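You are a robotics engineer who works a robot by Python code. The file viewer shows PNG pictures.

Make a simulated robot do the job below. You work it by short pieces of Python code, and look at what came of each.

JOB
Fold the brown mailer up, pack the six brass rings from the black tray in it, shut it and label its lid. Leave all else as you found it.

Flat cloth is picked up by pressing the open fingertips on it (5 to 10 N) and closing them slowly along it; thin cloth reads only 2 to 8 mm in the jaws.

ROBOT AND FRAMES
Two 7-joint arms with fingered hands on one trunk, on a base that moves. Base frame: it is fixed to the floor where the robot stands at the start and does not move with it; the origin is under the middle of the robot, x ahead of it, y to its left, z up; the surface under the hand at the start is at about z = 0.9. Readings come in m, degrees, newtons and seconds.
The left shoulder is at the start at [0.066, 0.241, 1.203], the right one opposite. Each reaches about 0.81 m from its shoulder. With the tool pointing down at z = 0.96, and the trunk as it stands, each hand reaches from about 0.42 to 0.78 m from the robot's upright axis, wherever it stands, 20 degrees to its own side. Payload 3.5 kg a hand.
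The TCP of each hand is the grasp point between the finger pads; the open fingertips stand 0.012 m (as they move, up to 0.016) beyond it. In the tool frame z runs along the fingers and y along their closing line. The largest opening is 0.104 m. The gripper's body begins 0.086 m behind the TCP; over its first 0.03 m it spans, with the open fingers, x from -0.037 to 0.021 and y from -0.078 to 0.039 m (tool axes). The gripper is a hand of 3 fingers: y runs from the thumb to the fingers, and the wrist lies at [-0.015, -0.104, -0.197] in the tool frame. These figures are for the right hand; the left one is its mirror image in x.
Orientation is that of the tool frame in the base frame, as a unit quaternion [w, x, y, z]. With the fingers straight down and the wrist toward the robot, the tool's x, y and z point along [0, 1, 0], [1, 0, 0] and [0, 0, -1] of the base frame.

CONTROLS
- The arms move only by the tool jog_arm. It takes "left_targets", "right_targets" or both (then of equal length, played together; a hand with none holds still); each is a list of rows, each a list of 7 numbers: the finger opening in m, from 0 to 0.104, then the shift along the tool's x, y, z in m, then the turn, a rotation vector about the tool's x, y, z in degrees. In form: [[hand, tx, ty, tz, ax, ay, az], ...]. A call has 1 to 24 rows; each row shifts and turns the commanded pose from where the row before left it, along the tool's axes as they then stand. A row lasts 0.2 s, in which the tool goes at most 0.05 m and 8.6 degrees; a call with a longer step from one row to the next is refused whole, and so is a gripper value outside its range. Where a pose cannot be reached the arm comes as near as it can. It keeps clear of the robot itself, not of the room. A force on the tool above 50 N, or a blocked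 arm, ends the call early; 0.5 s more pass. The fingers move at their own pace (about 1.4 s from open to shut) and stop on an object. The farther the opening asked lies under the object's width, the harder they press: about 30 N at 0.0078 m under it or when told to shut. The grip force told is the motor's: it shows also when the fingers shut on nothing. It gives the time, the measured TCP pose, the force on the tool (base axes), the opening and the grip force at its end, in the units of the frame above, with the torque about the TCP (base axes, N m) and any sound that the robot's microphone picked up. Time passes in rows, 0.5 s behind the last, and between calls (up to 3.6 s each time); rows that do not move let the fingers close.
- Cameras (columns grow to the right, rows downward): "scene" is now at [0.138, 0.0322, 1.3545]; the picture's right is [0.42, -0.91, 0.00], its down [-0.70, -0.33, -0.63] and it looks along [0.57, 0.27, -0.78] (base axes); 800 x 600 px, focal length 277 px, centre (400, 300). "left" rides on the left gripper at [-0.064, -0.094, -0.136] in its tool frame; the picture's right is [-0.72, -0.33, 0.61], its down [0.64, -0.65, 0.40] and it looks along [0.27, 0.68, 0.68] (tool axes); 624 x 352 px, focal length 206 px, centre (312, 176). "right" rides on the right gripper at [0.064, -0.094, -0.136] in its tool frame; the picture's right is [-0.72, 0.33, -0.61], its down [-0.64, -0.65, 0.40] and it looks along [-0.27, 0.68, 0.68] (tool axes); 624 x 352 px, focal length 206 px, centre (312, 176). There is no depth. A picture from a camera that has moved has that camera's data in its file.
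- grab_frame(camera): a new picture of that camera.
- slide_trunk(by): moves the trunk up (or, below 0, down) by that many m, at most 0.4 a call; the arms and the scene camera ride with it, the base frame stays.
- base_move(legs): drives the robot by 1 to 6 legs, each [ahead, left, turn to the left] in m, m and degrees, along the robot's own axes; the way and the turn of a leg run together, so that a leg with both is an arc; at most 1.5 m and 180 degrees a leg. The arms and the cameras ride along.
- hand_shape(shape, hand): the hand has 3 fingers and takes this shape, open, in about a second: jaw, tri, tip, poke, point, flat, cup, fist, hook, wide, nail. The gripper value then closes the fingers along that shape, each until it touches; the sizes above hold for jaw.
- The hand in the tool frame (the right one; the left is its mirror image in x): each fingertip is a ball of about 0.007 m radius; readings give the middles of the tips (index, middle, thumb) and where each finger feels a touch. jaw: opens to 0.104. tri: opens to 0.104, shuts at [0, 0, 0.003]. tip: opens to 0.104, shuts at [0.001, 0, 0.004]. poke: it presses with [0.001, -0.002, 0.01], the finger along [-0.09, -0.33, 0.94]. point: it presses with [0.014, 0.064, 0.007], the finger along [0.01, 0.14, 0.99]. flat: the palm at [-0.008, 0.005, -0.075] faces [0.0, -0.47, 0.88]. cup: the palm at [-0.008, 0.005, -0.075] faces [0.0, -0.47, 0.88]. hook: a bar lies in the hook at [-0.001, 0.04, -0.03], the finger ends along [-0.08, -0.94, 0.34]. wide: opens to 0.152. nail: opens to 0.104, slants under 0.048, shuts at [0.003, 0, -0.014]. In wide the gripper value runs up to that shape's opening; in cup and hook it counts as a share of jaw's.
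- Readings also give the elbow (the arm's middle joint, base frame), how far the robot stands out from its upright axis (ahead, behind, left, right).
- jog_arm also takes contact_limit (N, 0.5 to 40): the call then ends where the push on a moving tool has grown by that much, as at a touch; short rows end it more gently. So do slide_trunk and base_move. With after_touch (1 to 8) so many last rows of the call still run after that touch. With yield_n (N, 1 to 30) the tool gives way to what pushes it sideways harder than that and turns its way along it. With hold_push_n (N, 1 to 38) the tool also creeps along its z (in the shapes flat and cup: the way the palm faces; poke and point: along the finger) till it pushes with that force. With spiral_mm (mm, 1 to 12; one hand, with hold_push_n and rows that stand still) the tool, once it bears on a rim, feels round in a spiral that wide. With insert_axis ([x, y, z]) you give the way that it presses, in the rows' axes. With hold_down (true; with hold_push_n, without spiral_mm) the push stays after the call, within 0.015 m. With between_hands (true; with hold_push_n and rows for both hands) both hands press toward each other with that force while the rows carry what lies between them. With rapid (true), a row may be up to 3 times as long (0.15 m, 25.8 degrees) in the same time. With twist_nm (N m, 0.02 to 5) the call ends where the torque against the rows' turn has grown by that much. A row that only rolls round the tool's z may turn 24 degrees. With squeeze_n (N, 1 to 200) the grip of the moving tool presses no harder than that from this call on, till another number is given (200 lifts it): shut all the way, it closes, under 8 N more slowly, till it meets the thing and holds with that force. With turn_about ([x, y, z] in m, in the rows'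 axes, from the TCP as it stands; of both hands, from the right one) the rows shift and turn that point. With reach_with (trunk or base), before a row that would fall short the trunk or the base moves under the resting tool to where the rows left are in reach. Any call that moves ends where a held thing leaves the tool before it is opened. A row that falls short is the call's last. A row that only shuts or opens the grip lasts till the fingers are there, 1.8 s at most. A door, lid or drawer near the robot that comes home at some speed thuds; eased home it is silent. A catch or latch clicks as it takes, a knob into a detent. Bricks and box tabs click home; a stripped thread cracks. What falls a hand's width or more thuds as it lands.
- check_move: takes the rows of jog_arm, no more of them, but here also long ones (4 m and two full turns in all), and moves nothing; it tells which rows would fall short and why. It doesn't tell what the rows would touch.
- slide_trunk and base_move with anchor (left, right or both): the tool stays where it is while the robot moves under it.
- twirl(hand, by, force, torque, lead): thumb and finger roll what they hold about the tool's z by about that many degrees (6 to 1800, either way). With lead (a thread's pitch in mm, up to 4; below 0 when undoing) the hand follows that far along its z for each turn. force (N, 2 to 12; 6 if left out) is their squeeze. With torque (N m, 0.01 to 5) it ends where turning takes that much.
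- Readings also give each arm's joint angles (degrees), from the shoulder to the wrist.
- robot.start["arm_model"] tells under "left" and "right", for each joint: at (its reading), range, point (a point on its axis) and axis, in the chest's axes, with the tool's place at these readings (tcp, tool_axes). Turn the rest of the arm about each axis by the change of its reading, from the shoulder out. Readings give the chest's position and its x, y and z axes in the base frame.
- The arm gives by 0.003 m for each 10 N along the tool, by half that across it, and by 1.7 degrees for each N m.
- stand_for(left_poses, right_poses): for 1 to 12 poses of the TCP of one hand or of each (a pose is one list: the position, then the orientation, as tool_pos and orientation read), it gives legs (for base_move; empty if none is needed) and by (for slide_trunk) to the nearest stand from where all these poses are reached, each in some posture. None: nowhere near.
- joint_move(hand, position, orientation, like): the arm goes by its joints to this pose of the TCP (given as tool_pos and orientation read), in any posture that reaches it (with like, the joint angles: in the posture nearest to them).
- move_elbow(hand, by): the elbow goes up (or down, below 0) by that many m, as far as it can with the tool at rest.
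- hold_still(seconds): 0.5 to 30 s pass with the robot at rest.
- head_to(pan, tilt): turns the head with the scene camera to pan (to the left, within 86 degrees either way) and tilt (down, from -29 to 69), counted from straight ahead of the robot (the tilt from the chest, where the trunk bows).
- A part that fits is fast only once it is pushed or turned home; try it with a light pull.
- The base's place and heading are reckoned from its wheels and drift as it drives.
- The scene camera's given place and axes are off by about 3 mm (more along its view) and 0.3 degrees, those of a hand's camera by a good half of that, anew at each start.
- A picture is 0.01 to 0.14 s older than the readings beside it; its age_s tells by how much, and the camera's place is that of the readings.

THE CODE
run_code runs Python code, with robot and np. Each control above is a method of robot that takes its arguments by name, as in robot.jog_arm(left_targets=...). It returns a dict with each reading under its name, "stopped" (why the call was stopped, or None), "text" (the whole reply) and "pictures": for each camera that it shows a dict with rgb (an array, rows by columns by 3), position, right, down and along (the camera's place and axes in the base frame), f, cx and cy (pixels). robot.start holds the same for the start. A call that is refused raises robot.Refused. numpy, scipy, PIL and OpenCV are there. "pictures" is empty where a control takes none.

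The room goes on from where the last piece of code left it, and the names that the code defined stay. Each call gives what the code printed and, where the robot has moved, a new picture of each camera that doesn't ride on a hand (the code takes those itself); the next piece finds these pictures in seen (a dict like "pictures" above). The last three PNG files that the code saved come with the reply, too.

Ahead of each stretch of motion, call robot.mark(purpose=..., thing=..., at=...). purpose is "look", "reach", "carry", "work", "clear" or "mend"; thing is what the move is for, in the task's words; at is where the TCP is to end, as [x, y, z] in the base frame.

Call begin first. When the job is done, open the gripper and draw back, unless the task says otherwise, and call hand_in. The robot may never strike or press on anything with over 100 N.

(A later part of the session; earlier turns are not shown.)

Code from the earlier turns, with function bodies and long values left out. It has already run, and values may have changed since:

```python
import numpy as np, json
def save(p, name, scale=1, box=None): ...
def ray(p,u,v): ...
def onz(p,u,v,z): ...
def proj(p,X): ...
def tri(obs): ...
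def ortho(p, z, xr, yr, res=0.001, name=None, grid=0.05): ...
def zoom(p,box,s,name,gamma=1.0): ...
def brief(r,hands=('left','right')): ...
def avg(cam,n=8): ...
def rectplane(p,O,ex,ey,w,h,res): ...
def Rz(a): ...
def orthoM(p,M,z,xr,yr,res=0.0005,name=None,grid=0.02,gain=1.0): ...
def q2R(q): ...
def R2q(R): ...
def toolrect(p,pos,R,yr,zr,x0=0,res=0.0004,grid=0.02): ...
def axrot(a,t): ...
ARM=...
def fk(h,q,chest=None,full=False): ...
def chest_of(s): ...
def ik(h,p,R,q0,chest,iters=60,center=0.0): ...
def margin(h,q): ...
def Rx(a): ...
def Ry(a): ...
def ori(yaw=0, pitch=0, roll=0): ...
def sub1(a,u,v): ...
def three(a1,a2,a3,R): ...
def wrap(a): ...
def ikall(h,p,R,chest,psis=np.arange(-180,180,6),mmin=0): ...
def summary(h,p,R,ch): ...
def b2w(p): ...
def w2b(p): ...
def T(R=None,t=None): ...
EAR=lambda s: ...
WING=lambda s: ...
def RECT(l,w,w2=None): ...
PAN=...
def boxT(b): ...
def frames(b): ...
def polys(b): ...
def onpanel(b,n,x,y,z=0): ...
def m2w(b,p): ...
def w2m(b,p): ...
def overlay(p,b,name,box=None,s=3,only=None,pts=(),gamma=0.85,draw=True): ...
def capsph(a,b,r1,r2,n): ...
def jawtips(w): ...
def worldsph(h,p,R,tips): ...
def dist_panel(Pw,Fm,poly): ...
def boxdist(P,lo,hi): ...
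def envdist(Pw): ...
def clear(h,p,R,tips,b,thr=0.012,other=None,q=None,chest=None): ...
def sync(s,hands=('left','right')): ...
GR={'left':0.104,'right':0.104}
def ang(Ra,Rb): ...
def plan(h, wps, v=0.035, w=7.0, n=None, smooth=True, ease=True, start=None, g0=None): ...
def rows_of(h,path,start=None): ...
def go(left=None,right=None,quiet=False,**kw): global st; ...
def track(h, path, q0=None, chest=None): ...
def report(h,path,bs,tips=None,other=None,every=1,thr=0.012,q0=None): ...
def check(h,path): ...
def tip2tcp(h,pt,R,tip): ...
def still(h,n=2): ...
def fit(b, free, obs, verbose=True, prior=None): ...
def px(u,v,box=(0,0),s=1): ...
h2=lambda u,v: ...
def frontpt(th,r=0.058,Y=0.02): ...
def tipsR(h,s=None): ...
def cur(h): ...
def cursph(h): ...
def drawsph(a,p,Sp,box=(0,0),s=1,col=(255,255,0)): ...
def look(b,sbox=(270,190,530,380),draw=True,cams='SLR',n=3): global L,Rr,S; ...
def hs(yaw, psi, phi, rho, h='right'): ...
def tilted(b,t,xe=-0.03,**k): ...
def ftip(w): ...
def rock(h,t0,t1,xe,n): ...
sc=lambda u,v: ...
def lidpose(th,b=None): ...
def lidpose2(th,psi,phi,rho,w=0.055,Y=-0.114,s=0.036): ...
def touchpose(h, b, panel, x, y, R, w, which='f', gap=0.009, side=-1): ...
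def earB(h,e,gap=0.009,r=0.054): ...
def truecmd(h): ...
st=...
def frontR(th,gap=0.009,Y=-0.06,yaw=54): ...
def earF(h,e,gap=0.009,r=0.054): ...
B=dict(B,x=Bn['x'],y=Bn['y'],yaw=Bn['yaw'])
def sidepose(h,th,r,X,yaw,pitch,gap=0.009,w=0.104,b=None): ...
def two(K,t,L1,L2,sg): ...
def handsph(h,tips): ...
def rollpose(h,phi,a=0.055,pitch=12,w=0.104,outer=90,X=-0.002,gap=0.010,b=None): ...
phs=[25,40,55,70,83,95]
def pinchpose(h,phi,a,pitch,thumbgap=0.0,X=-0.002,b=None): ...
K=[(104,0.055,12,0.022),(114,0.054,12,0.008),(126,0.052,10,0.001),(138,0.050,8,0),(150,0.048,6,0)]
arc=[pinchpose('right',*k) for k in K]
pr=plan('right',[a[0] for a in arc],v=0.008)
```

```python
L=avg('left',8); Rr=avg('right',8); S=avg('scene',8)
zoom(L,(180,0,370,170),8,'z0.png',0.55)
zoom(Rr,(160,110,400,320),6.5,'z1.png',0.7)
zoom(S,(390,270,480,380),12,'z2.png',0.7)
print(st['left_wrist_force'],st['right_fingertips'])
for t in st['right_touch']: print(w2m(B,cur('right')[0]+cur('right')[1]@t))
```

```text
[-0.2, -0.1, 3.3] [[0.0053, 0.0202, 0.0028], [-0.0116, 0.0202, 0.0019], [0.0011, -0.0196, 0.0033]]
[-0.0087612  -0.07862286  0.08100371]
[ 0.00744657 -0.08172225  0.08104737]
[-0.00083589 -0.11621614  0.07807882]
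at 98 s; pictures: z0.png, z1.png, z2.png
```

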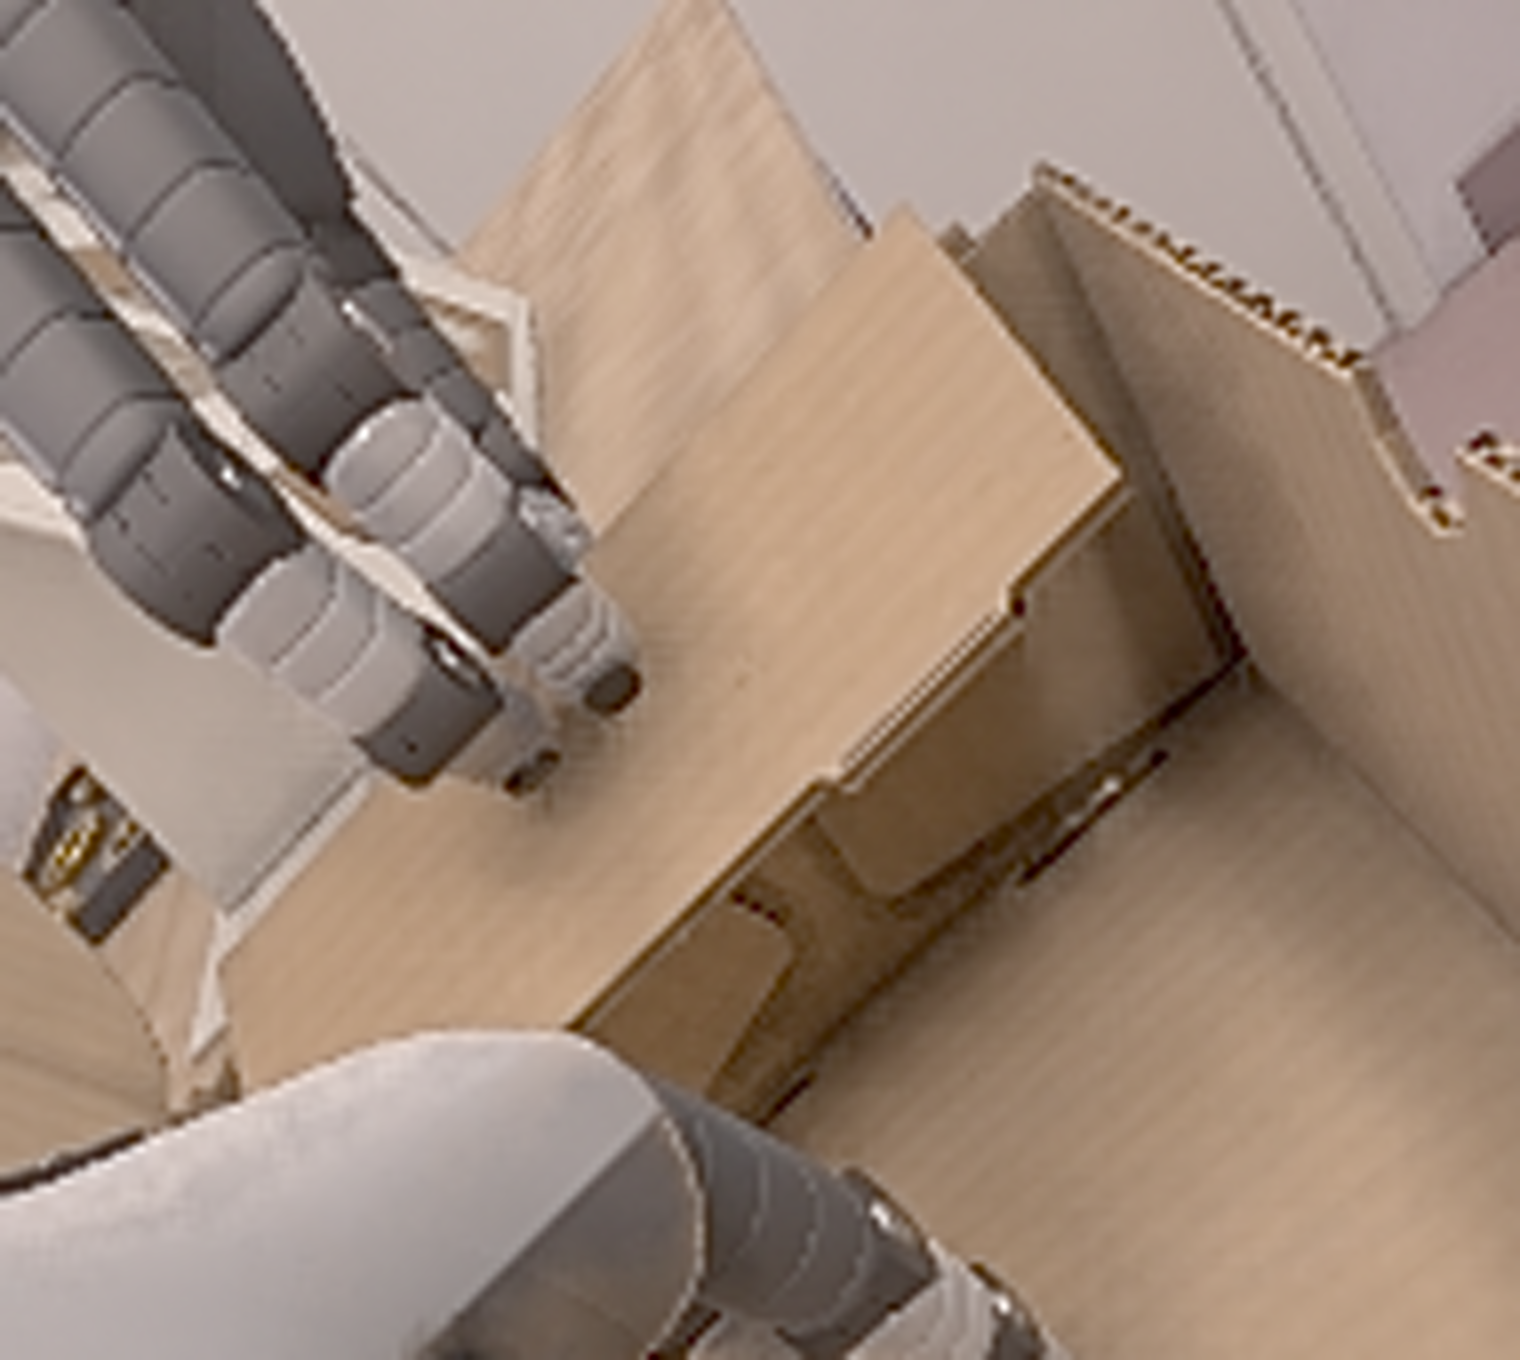

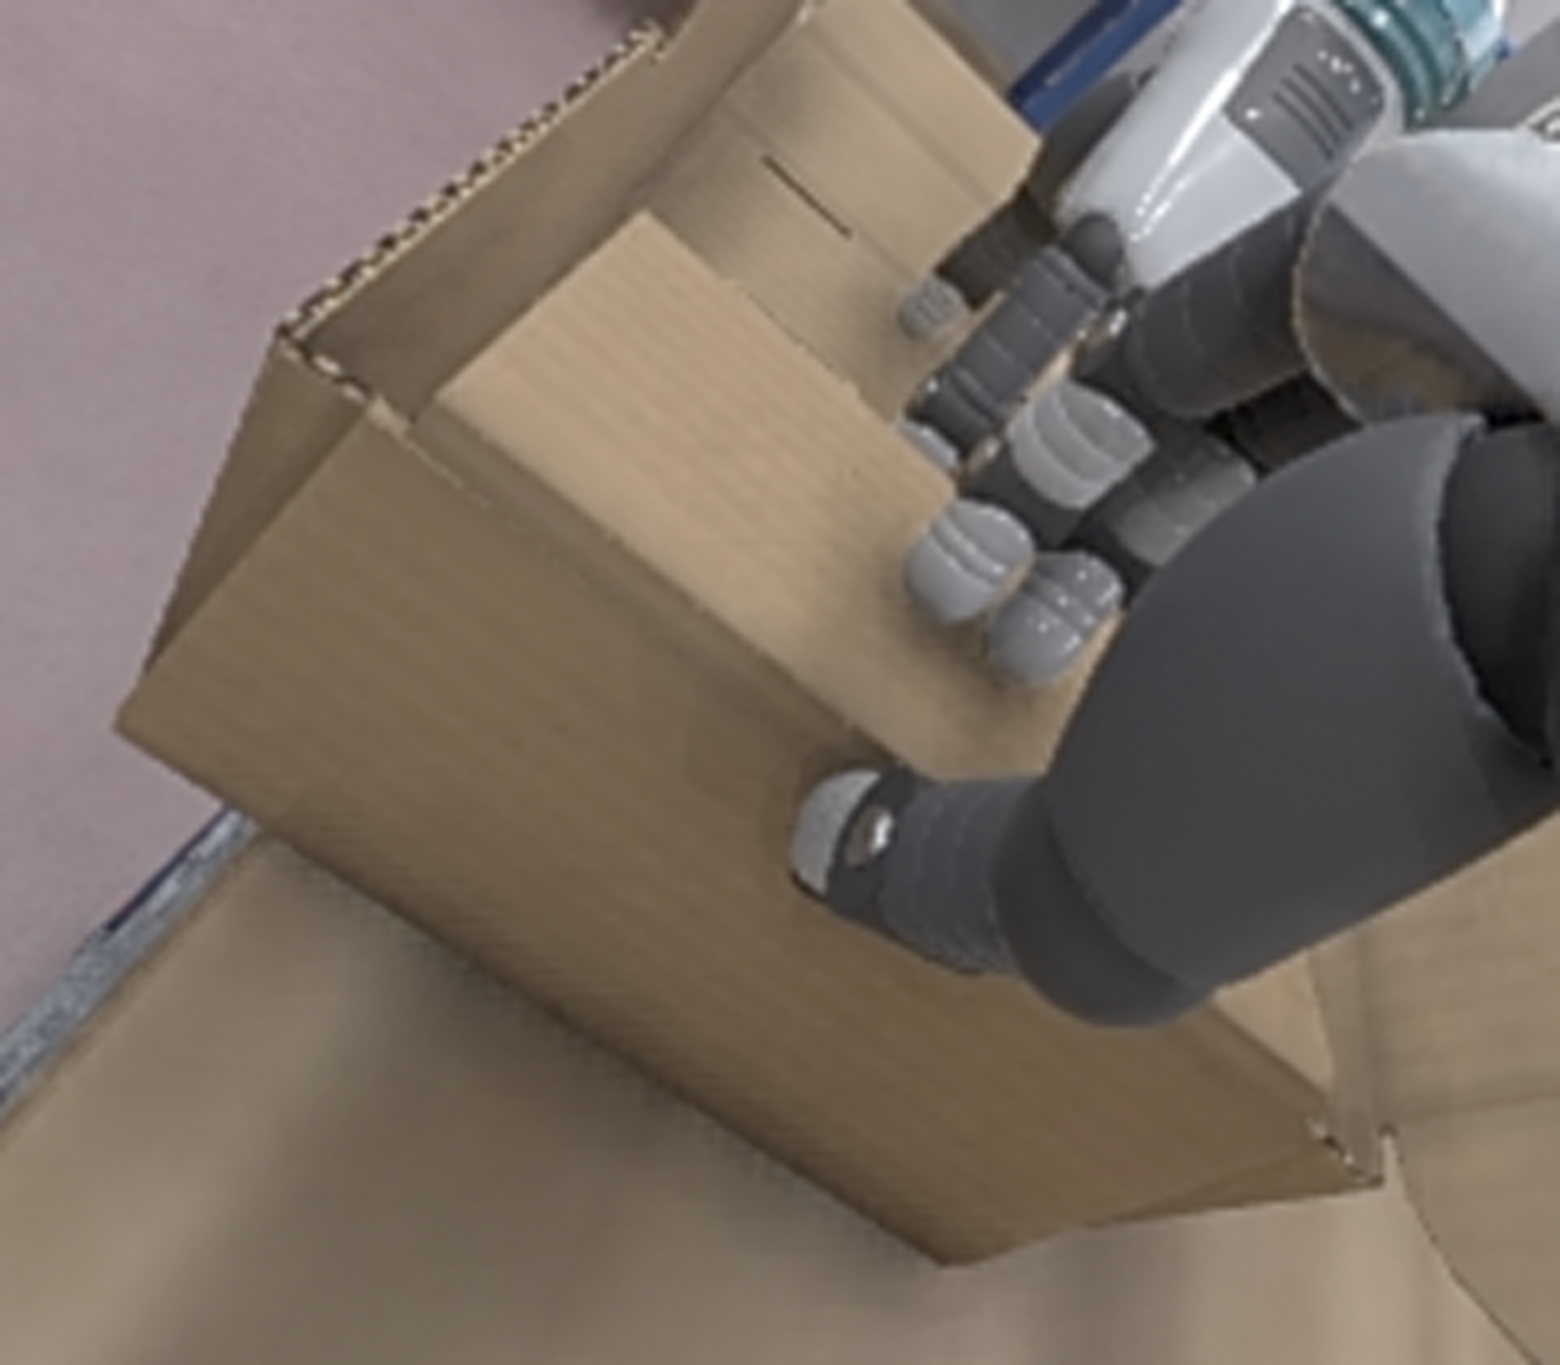

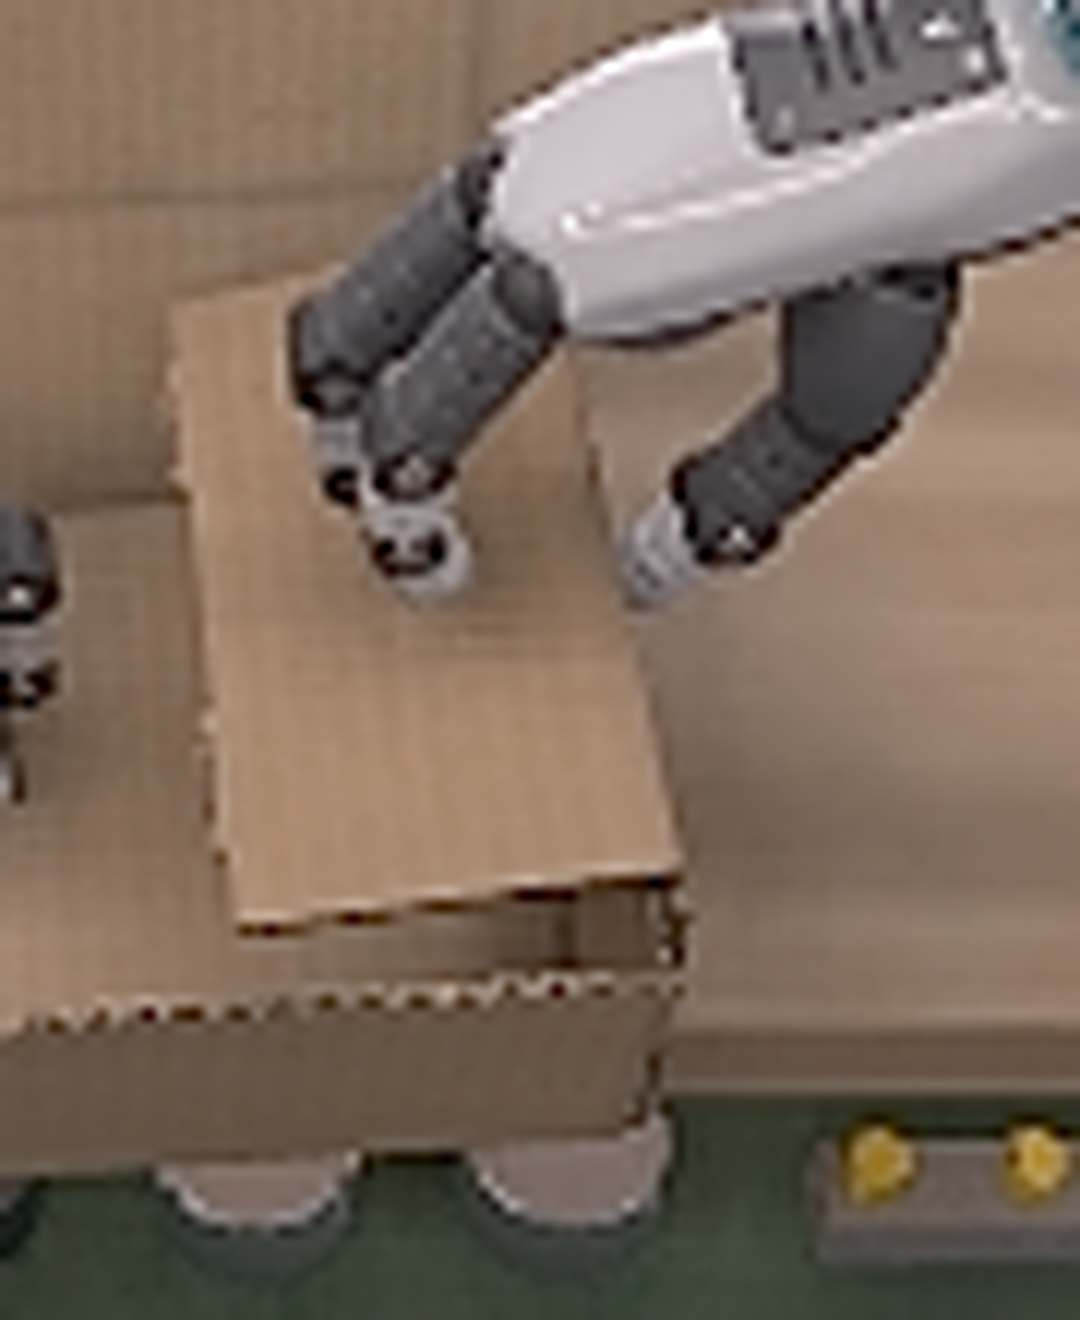

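```python
zl=lambda u,v:px(u,v,(180,0),8); zr=lambda u,v:px(u,v,(160,110),6.5)
obs=[(L,'base',(-0.057,0.115),h2(904,517)),(L,'base',(-0.025,0.115),h2(805,565)),(L,'base',(0.025,0.115),h2(676,631)),(L,'base',(0.057,0.115),h2(610,664)),(L,'base',(-0.057,-0.115),zl(1163,752)),(L,'base',(-0.025,-0.115),zl(1022,880)),
(Rr,'oR',(0,-0.080),zr(116,722)),(Rr,'oR',(0,0.080),zr(945,1264))]
Bn=fit(dict(B,z=0.9025),['x','y','yaw'],obs); print(w2m(B,[Bn['x'],Bn['y'],0.9]))
B.update(x=Bn['x'],y=Bn['y'],yaw=Bn['yaw'])
obs=[(Rr,'oR',(0.078,-0.080),zr(372,408)),(Rr,'front',(0.076,0.1185),zr(283,332)),(L,'front',(0.076,0.1185),zl(1042,174)),(L,'front',(0.076,-0.1185),h2(1078,338)),(Rr,'iR',(0,-0.076),zr(440,395)),(Rr,'iR',(0.075,-0.073),zr(647,213)),(L,'iR',(0,-0.076),zl(905,205)),(L,'iR',(0.075,-0.073),zl(1122,478)),(Rr,'back',(0.077,-0.1185),zr(1382,1180)),(L,'eFR',(0.074,-0.003),zl(885,900)),(L,'eBR',(0.074,0.003),zl(795,945))]
B=fit(dict(B,lR=10,iR=90,back=76,front=79),['oR','lR','iR','front','back','eFR','eBR'],obs)
for t in st['right_touch']: print(np.round(w2m(B,cur('right')[0]+cur('right')[1]@t),4))
overlay(L,B,'o1.png',(180,0,370,170),7,gamma=0.6); overlay(Rr,B,'o2.png',(160,110,400,320),6);
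```

```text
{'x': 0.4329, 'y': 0.1617, 'yaw': 18.4} res [[0.4, -1.1], [-0.1, 0.0], [-0.4, -0.4], [-2.1, 0.5], [-0.8, -1.6], [-1.1, -0.9], [0.4, -5.9], [0.7, -4.1]]
[0.00150009 0.00764064 0.        ]
{'oR': 86.9, 'lR': 73.5, 'iR': 30.9, 'front': 81.1, 'back': 71.9, 'eFR': 93.3, 'eBR': 99.7} res [[-3.5, -2.0], [2.7, -2.3], [-2.5, -2.7], [-0.4, -5.6], [-2.7, -2.9], [-2.5, -1.1], [1.7, -0.6], [1.6, -0.8], [-0.8, -0.9], [-0.8, 0.4], [-2.3, 0.1]]
[-0.011  -0.0862  0.081 ]
[ 0.0052 -0.0894  0.081 ]
[-0.0033 -0.1238  0.0781]
at 98 s; pictures: o1.png, o2.png
```

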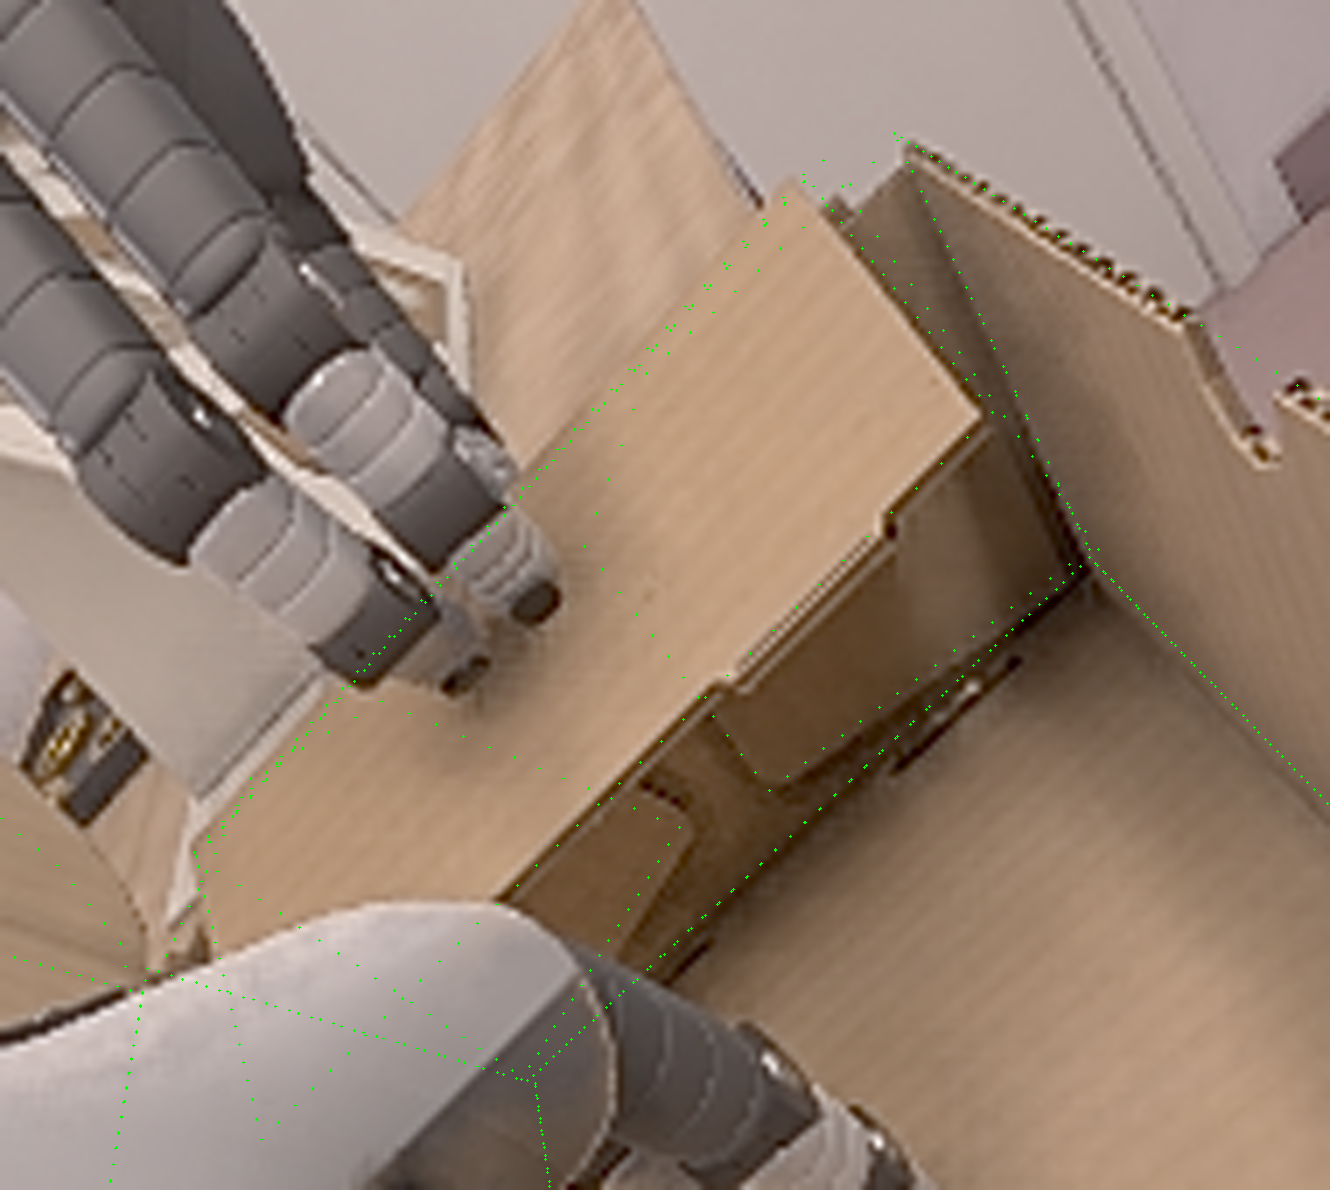

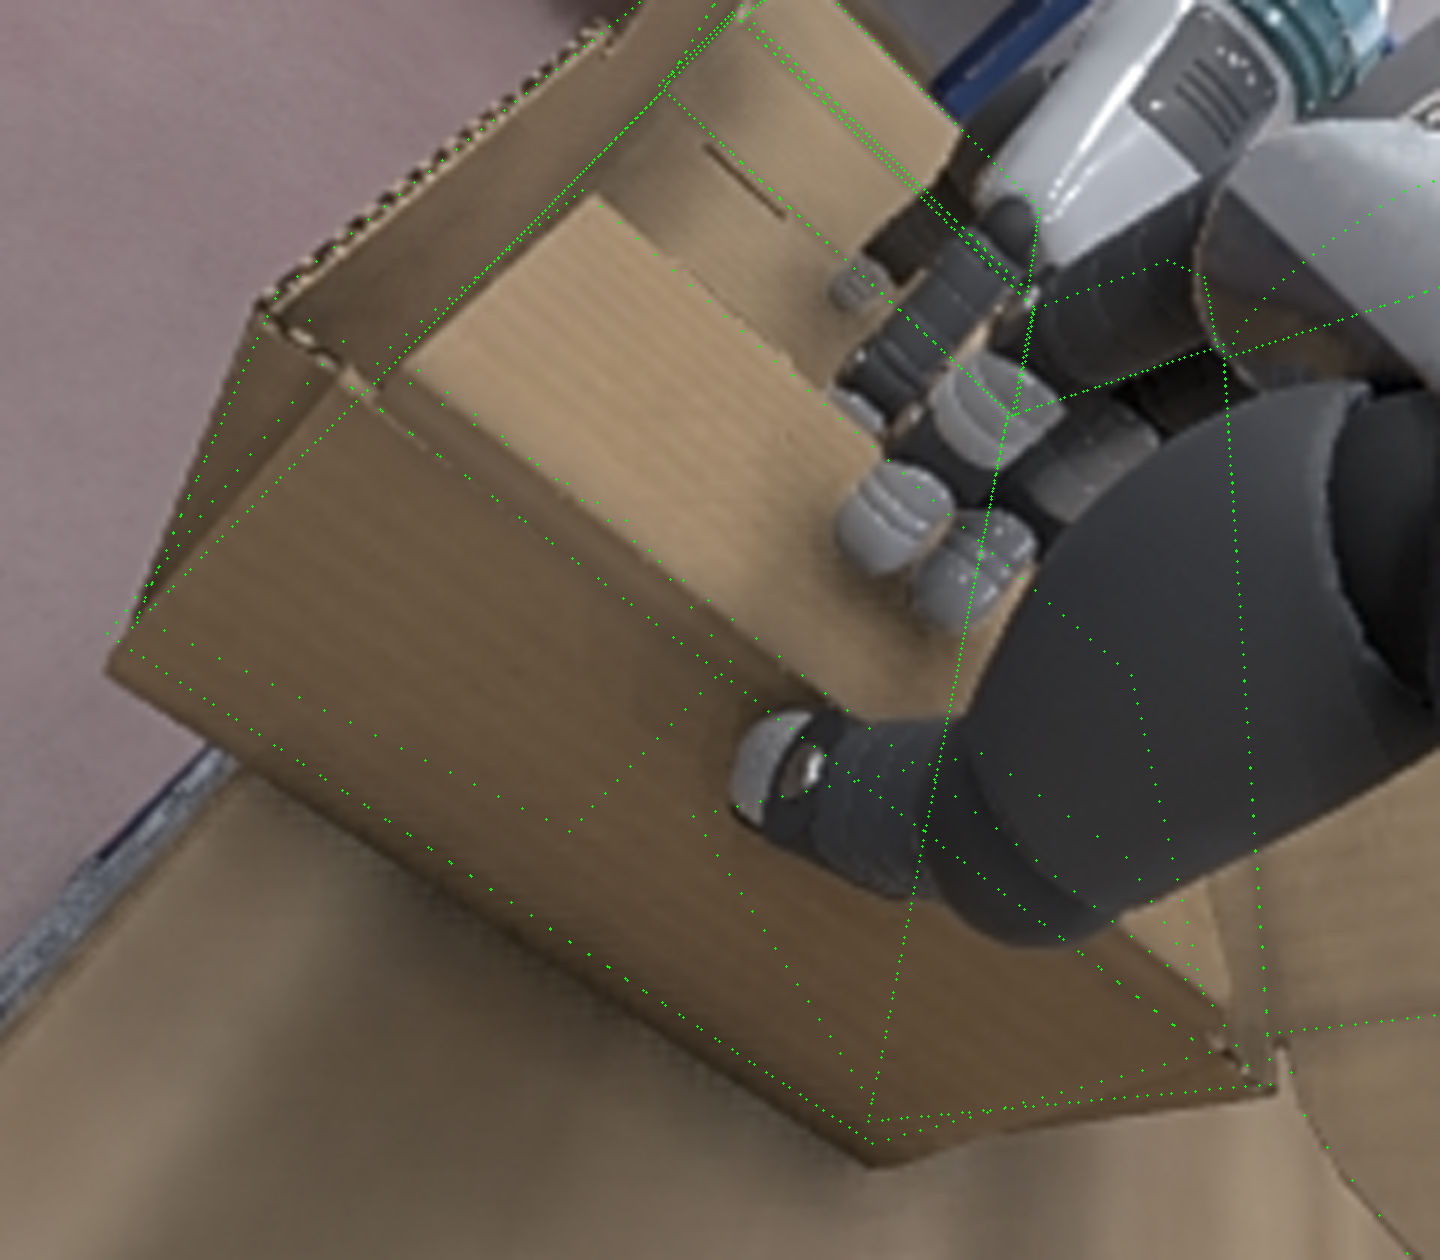

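```python
print(PAN)
r=robot.grab_frame(camera='scene'); print(r.keys())
look(B,(300,200,560,400))
```

```text
{'base': (None, None, [(-0.078, -0.1215), (0.078, -0.1215), (0.078, 0.1215), (-0.078, 0.1215)]), 'front': ('base', array([[-1.0000000e+00, -1.2246468e-16,  0.0000000e+00, -7.8000000e-02],
       [ 1.2246468e-16, -1.0000000e+00,  0.0000000e+00,  0.0000000e+00],
       [ 0.0000000e+00,  0.0000000e+00,  1.0000000e+00,  0.0000000e+00],
       [ 0.0000000e+00,  0.0000000e+00,  0.0000000e+00,  1.0000000e+00]]), [(0, -0.1185), (0.076, -0.1185), (0.076, 0.1185), (0, 0.1185)]), 'back': ('base', array([[1.   , 0.   , 0.   , 0.078],
       [0.   , 1.   , 0.   , 0.   ],
       [0.   , 0.   , 1.   , 0.   ],
       [0.   , 0.   , 0.   , 1.   ]]), [(0, -0.1185), (0.077, -0.1185), (0.077, 0.1185), (0, 0.1185)]), 'eFR': ('front', array([[ 6.123234e-17, -1.000000e+00,  0.000000e+00,  0.000000e+00],
       [ 1.000000e+00,  6.123234e-17,  0.000000e+00,  1.185000e-01],
       [ 0.000000e+00,  0.000000e+00,  1.000000e+00,  0.000000e+00],
       [ 0.000000e+00,  0.000000e+00,  0.000000e+00,  1.000000e+00]]), [(0, -0.003), (0.074, -0.003), (0.074, -0.058), (0.05, -0.072), (0, -0.075)]), 'eFL': ('front', array([[ 6.123234e-17,  1.000000e+00,  0.000000e+00,  0.000000e+00],
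       [-1.000000e+00,  6.123234e-17,  0.000000e+00, -1.185000e-01],
       [ 0.000000e+00,  0.000000e+00,  1.000000e+00,  0.000000e+00],
       [ 0.000000e+00,  0.000000e+00,  0.000000e+00,  1.000000e+00]]), [(0, 0.003), (0.074, 0.003), (0.074, 0.058), (0.05, 0.072), (0, 0.075)]), 'eBL': ('back', array([[ 6.123234e-17, -1.000000e+00,  0.000000e+00,  0.000000e+00],
       [ 1.000000e+00,  6.123234e-17,  0.000000e+00,  1.185000e-01],
       [ 0.000000e+00,  0.000000e+00,  1.000000e+00,  0.000000e+00],
       [ 0.000000e+00,  0.000000e+00,  0.000000e+00,  1.000000e+00]]), [(0, -0.003), (0.074, -0.003), (0.074, -0.058), (0.05, -0.072), (0, -0.075)]), 'eBR': ('back', array([[ 6.123234e-17,  1.000000e+00,  0.000000e+00,  0.000000e+00],
       [-1.000000e+00,  6.123234e-17,  0.000000e+00, -1.185000e-01],
       [ 0.000000e+00,  0.000000e+00,  1.000000e+00,  0.000000e+00],
       [ 0.000000e+00,  0.000000e+00,  0.000000e+00,  1.000000e+00]]), [(0, 0.003), (0.074, 0.003), (0.074, 0.058), (0.05, 0.072), (0, 0.075)]), 'lid': ('back', array([[1.   , 0.   , 0.   , 0.077],
       [0.   , 1.   , 0.   , 0.   ],
       [0.   , 0.   , 1.   , 0.   ],
       [0.   , 0.   , 0.   , 1.   ]]), [(0, -0.11), (0.153, -0.11), (0.153, 0.11), (0, 0.11)]), 'wL': ('lid', array([[ 6.123234e-17, -1.000000e+00,  0.000000e+00,  0.000000e+00],
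       [ 1.000000e+00,  6.123234e-17,  0.000000e+00,  1.100000e-01],
       [ 0.000000e+00,  0.000000e+00,  1.000000e+00,  0.000000e+00],
       [ 0.000000e+00,  0.000000e+00,  0.000000e+00,  1.000000e+00]]), [(0, -0.002), (0.014, -0.005), (0.034, -0.018), (0.054, -0.04), (0.069, -0.066), (0.069, -0.122), (0, -0.146)]), 'wR': ('lid', array([[ 6.123234e-17,  1.000000e+00,  0.000000e+00,  0.000000e+00],
       [-1.000000e+00,  6.123234e-17,  0.000000e+00, -1.100000e-01],
       [ 0.000000e+00,  0.000000e+00,  1.000000e+00,  0.000000e+00],
       [ 0.000000e+00,  0.000000e+00,  0.000000e+00,  1.000000e+00]]), [(0, 0.002), (0.014, 0.005), (0.034, 0.018), (0.054, 0.04), (0.069, 0.066), (0.069, 0.122), (0, 0.146)]), 'tuck': ('lid', array([[1.   , 0.   , 0.   , 0.153],
       [0.   , 1.   , 0.   , 0.   ],
       [0.   , 0.   , 1.   , 0.   ],
       [0.   , 0.   , 0.   , 1.   ]]), [(0, -0.106), (0.052, -0.106), (0.066, -0.1), (0.072, -0.086), (0.072, 0.086), (0.066, 0.1), (0.052, 0.106), (0, 0.106)]), 'oL': ('base', array([[ 6.123234e-17, -1.000000e+00,  0.000000e+00,  0.000000e+00],
       [ 1.000000e+00,  6.123234e-17,  0.000000e+00,  1.215000e-01],
       [ 0.000000e+00,  0.000000e+00,  1.000000e+00,  0.000000e+00],
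       [ 0.000000e+00,  0.000000e+00,  0.000000e+00,  1.000000e+00]]), [(0, -0.08), (0.078, -0.08), (0.078, 0.08), (0, 0.08)]), 'lL': ('oL', array([[1.   , 0.   , 0.   , 0.078],
       [0.   , 1.   , 0.   , 0.   ],
       [0.   , 0.   , 1.   , 0.   ],
       [0.   , 0.   , 0.   , 1.   ]]), [(0, -0.076), (0.007, -0.076), (0.007, 0.076), (0, 0.076)]), 'iL': ('lL', array([[1.   , 0.   , 0.   , 0.007],
       [0.   , 1.   , 0.   , 0.   ],
       [0.   , 0.   , 1.   , 0.   ],
       [0.   , 0.   , 0.   , 1.   ]]), [(0, -0.076), (0.075, -0.073), (0.075, 0.073), (0, 0.076)]), 'oR': ('base', array([[ 6.123234e-17,  1.000000e+00,  0.000000e+00,  0.000000e+00],
       [-1.000000e+00,  6.123234e-17,  0.000000e+00, -1.215000e-01],
       [ 0.000000e+00,  0.000000e+00,  1.000000e+00,  0.000000e+00],
       [ 0.000000e+00,  0.000000e+00,  0.000000e+00,  1.000000e+00]]), [(0, -0.08), (0.078, -0.08), (0.078, 0.08), (0, 0.08)]), 'lR': ('oR', array([[1.   , 0.   , 0.   , 0.078],
       [0.   , 1.   , 0.   , 0.   ],
       [0.   , 0.   , 1.   , 0.   ],
       [0.   , 0.   , 0.   , 1.   ]]), [(0, -0.076), (0.007, -0.076), (0.007, 0.076), (0, 0.076)]), 'iR': ('lR', array([[1.   , 0.   , 0.   , 0.007],
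       [0.   , 1.   , 0.   , 0.   ],
       [0.   , 0.   , 1.   , 0.   ],
       [0.   , 0.   , 0.   , 1.   ]]), [(0, -0.076), (0.075, -0.073), (0.075, 0.073), (0, 0.076)])}
dict_keys(['stopped', 'text', 'taken', 'pictures'])
at 98 s; pictures: o0.png, o1.png, o2.png
```

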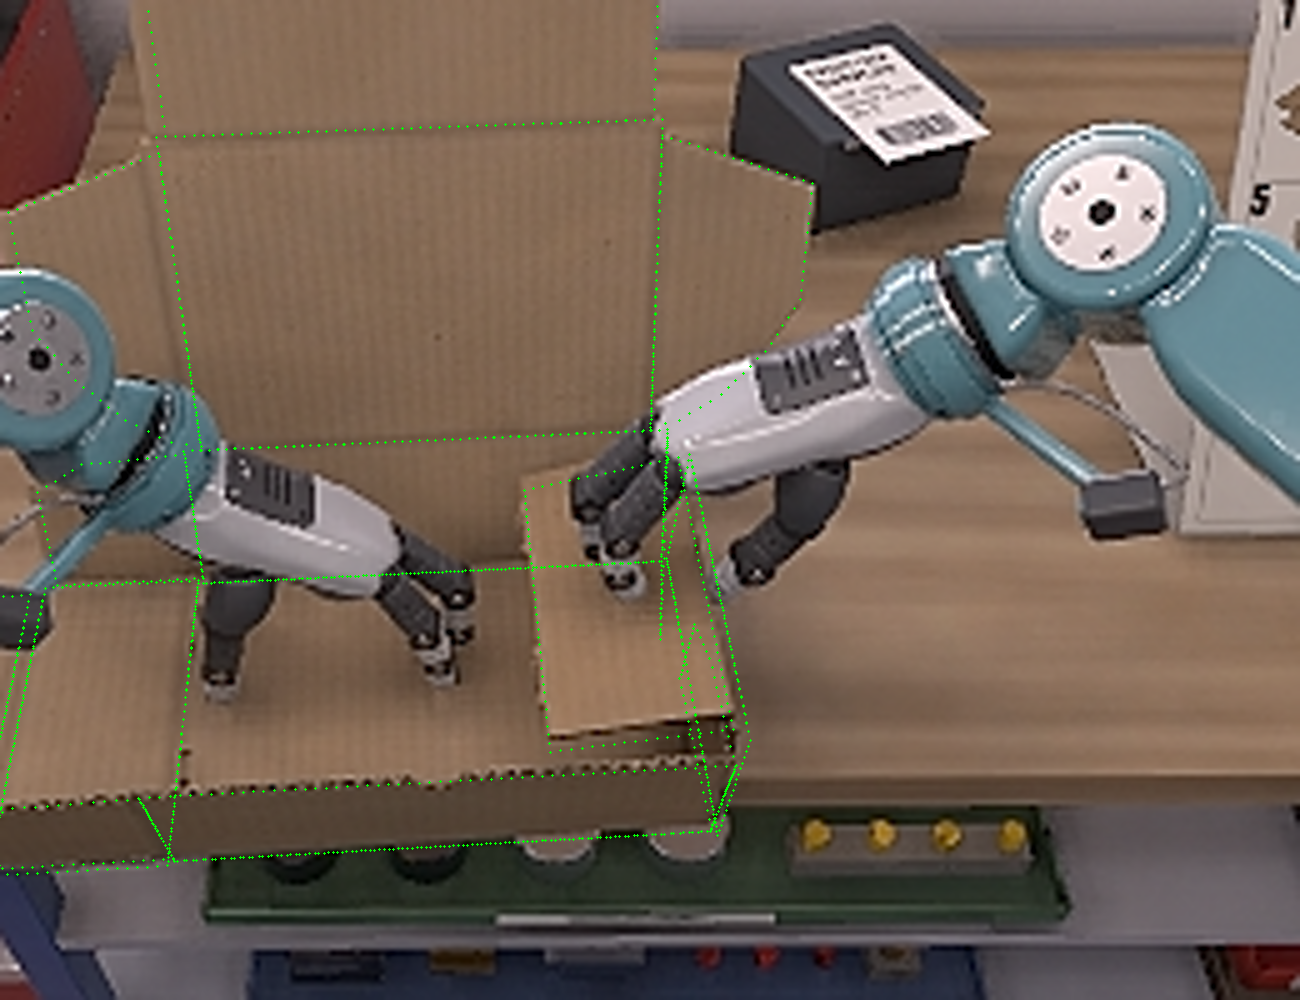

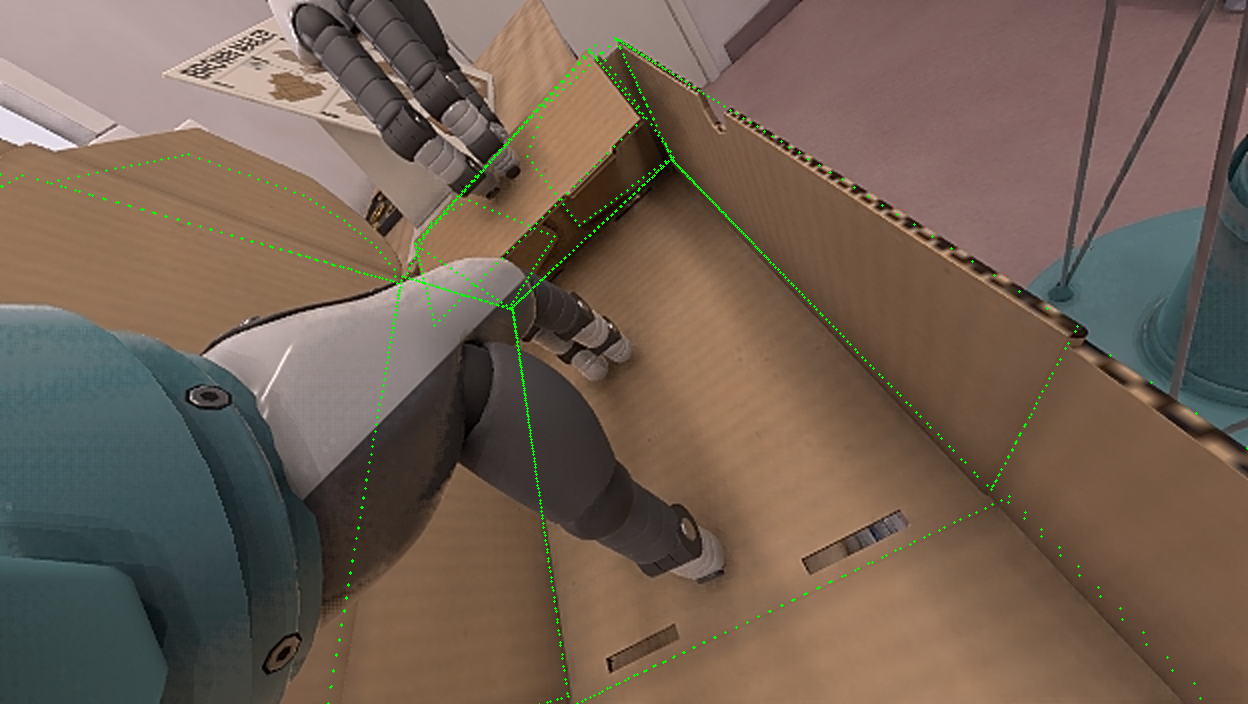

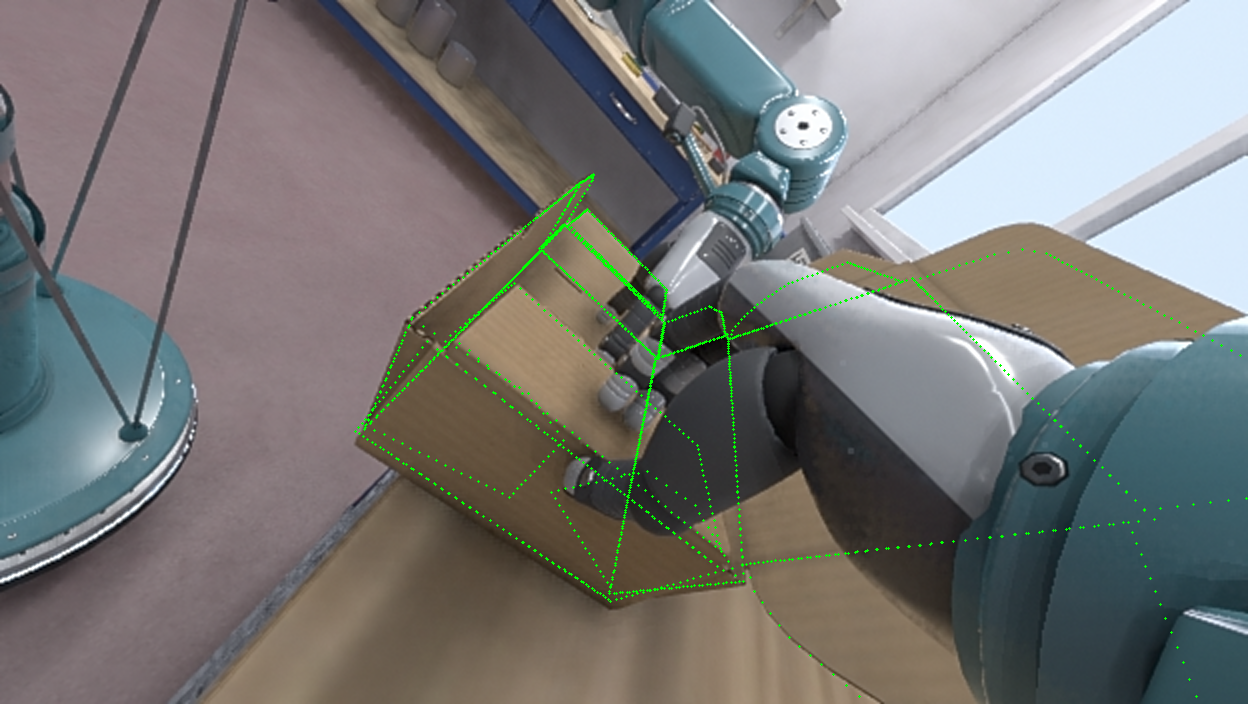

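```python
brief(st)
for h in ('left','right'):
    p,R=cur(h); t=np.array(st[h+'_fingertips'])
    print(h,np.round([w2m(B,p+R@x) for x in t],4), GR[h])
print(ARM['left']['rng'])
zoom(Rr,(160,100,400,320),5,'z1.png',0.8)
zoom(L,(180,0,380,180),6,'z2.png',0.7)
```

```text
t 97.6 stopped stopped in row 8 (right hand): the force on the tool passed its limit at 50 N (the readings are from after the stop); the commanded pose is now the measured one
  left [0.4248, 0.2088, 0.9129] [0.012, 0.982, 0.19, -0.01] F [-0.2, -0.1, 3.3] w 0.0909 gf 0.1 q [48.1, 20.5, -48.3, 72.3, 74.4, -70.2, -53.1] elb [0.1325, 0.391, 1.1104]
  right [0.4647, 0.0573, 0.9863] [-0.01, -0.157, 0.981, 0.116] F [-0.4, -4.5, 8.7] w 0.0273 gf 30.2 q [53.8, 27.2, -49.9, 74.6, 95.9, -71.8, -65.9] elb [0.3182, -0.271, 1.1382]
   left_touch : [None, [0.0143, 0.0536, 0.0117], [-0.0003, -0.0536, 0.0097]]
   right_touch : [[0.0084, 0.0211, 0.0103], [-0.0078, 0.018, 0.0098], [0.0006, -0.0162, 0.0046]]
   right joints allow a turn about the tool's z of : [220.0, -80.0]
   stops so far : 1, the hardest at 50 N
   stopped in row 8 (right hand) : the force on the tool passed its limit at 50 N (the readings are from after the stop); the commanded pose is now the measured one
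left [[ 0.0045 -0.0052  0.011 ]
 [ 0.0208 -0.005   0.0097]
 [ 0.0046  0.0995  0.0091]] 0.09
right [[-0.008  -0.0888  0.0881]
 [ 0.0089 -0.0891  0.0893]
 [-0.0039 -0.1274  0.0786]] 0.032712555325133896
[[ -66.  170.]
 [ -23.  147.]
 [-147.  147.]
 [   2.  144.]
 [-164.  164.]
 [-115.  115.]
 [-172.  172.]]
at 98 s; pictures: z1.png, z2.png
```

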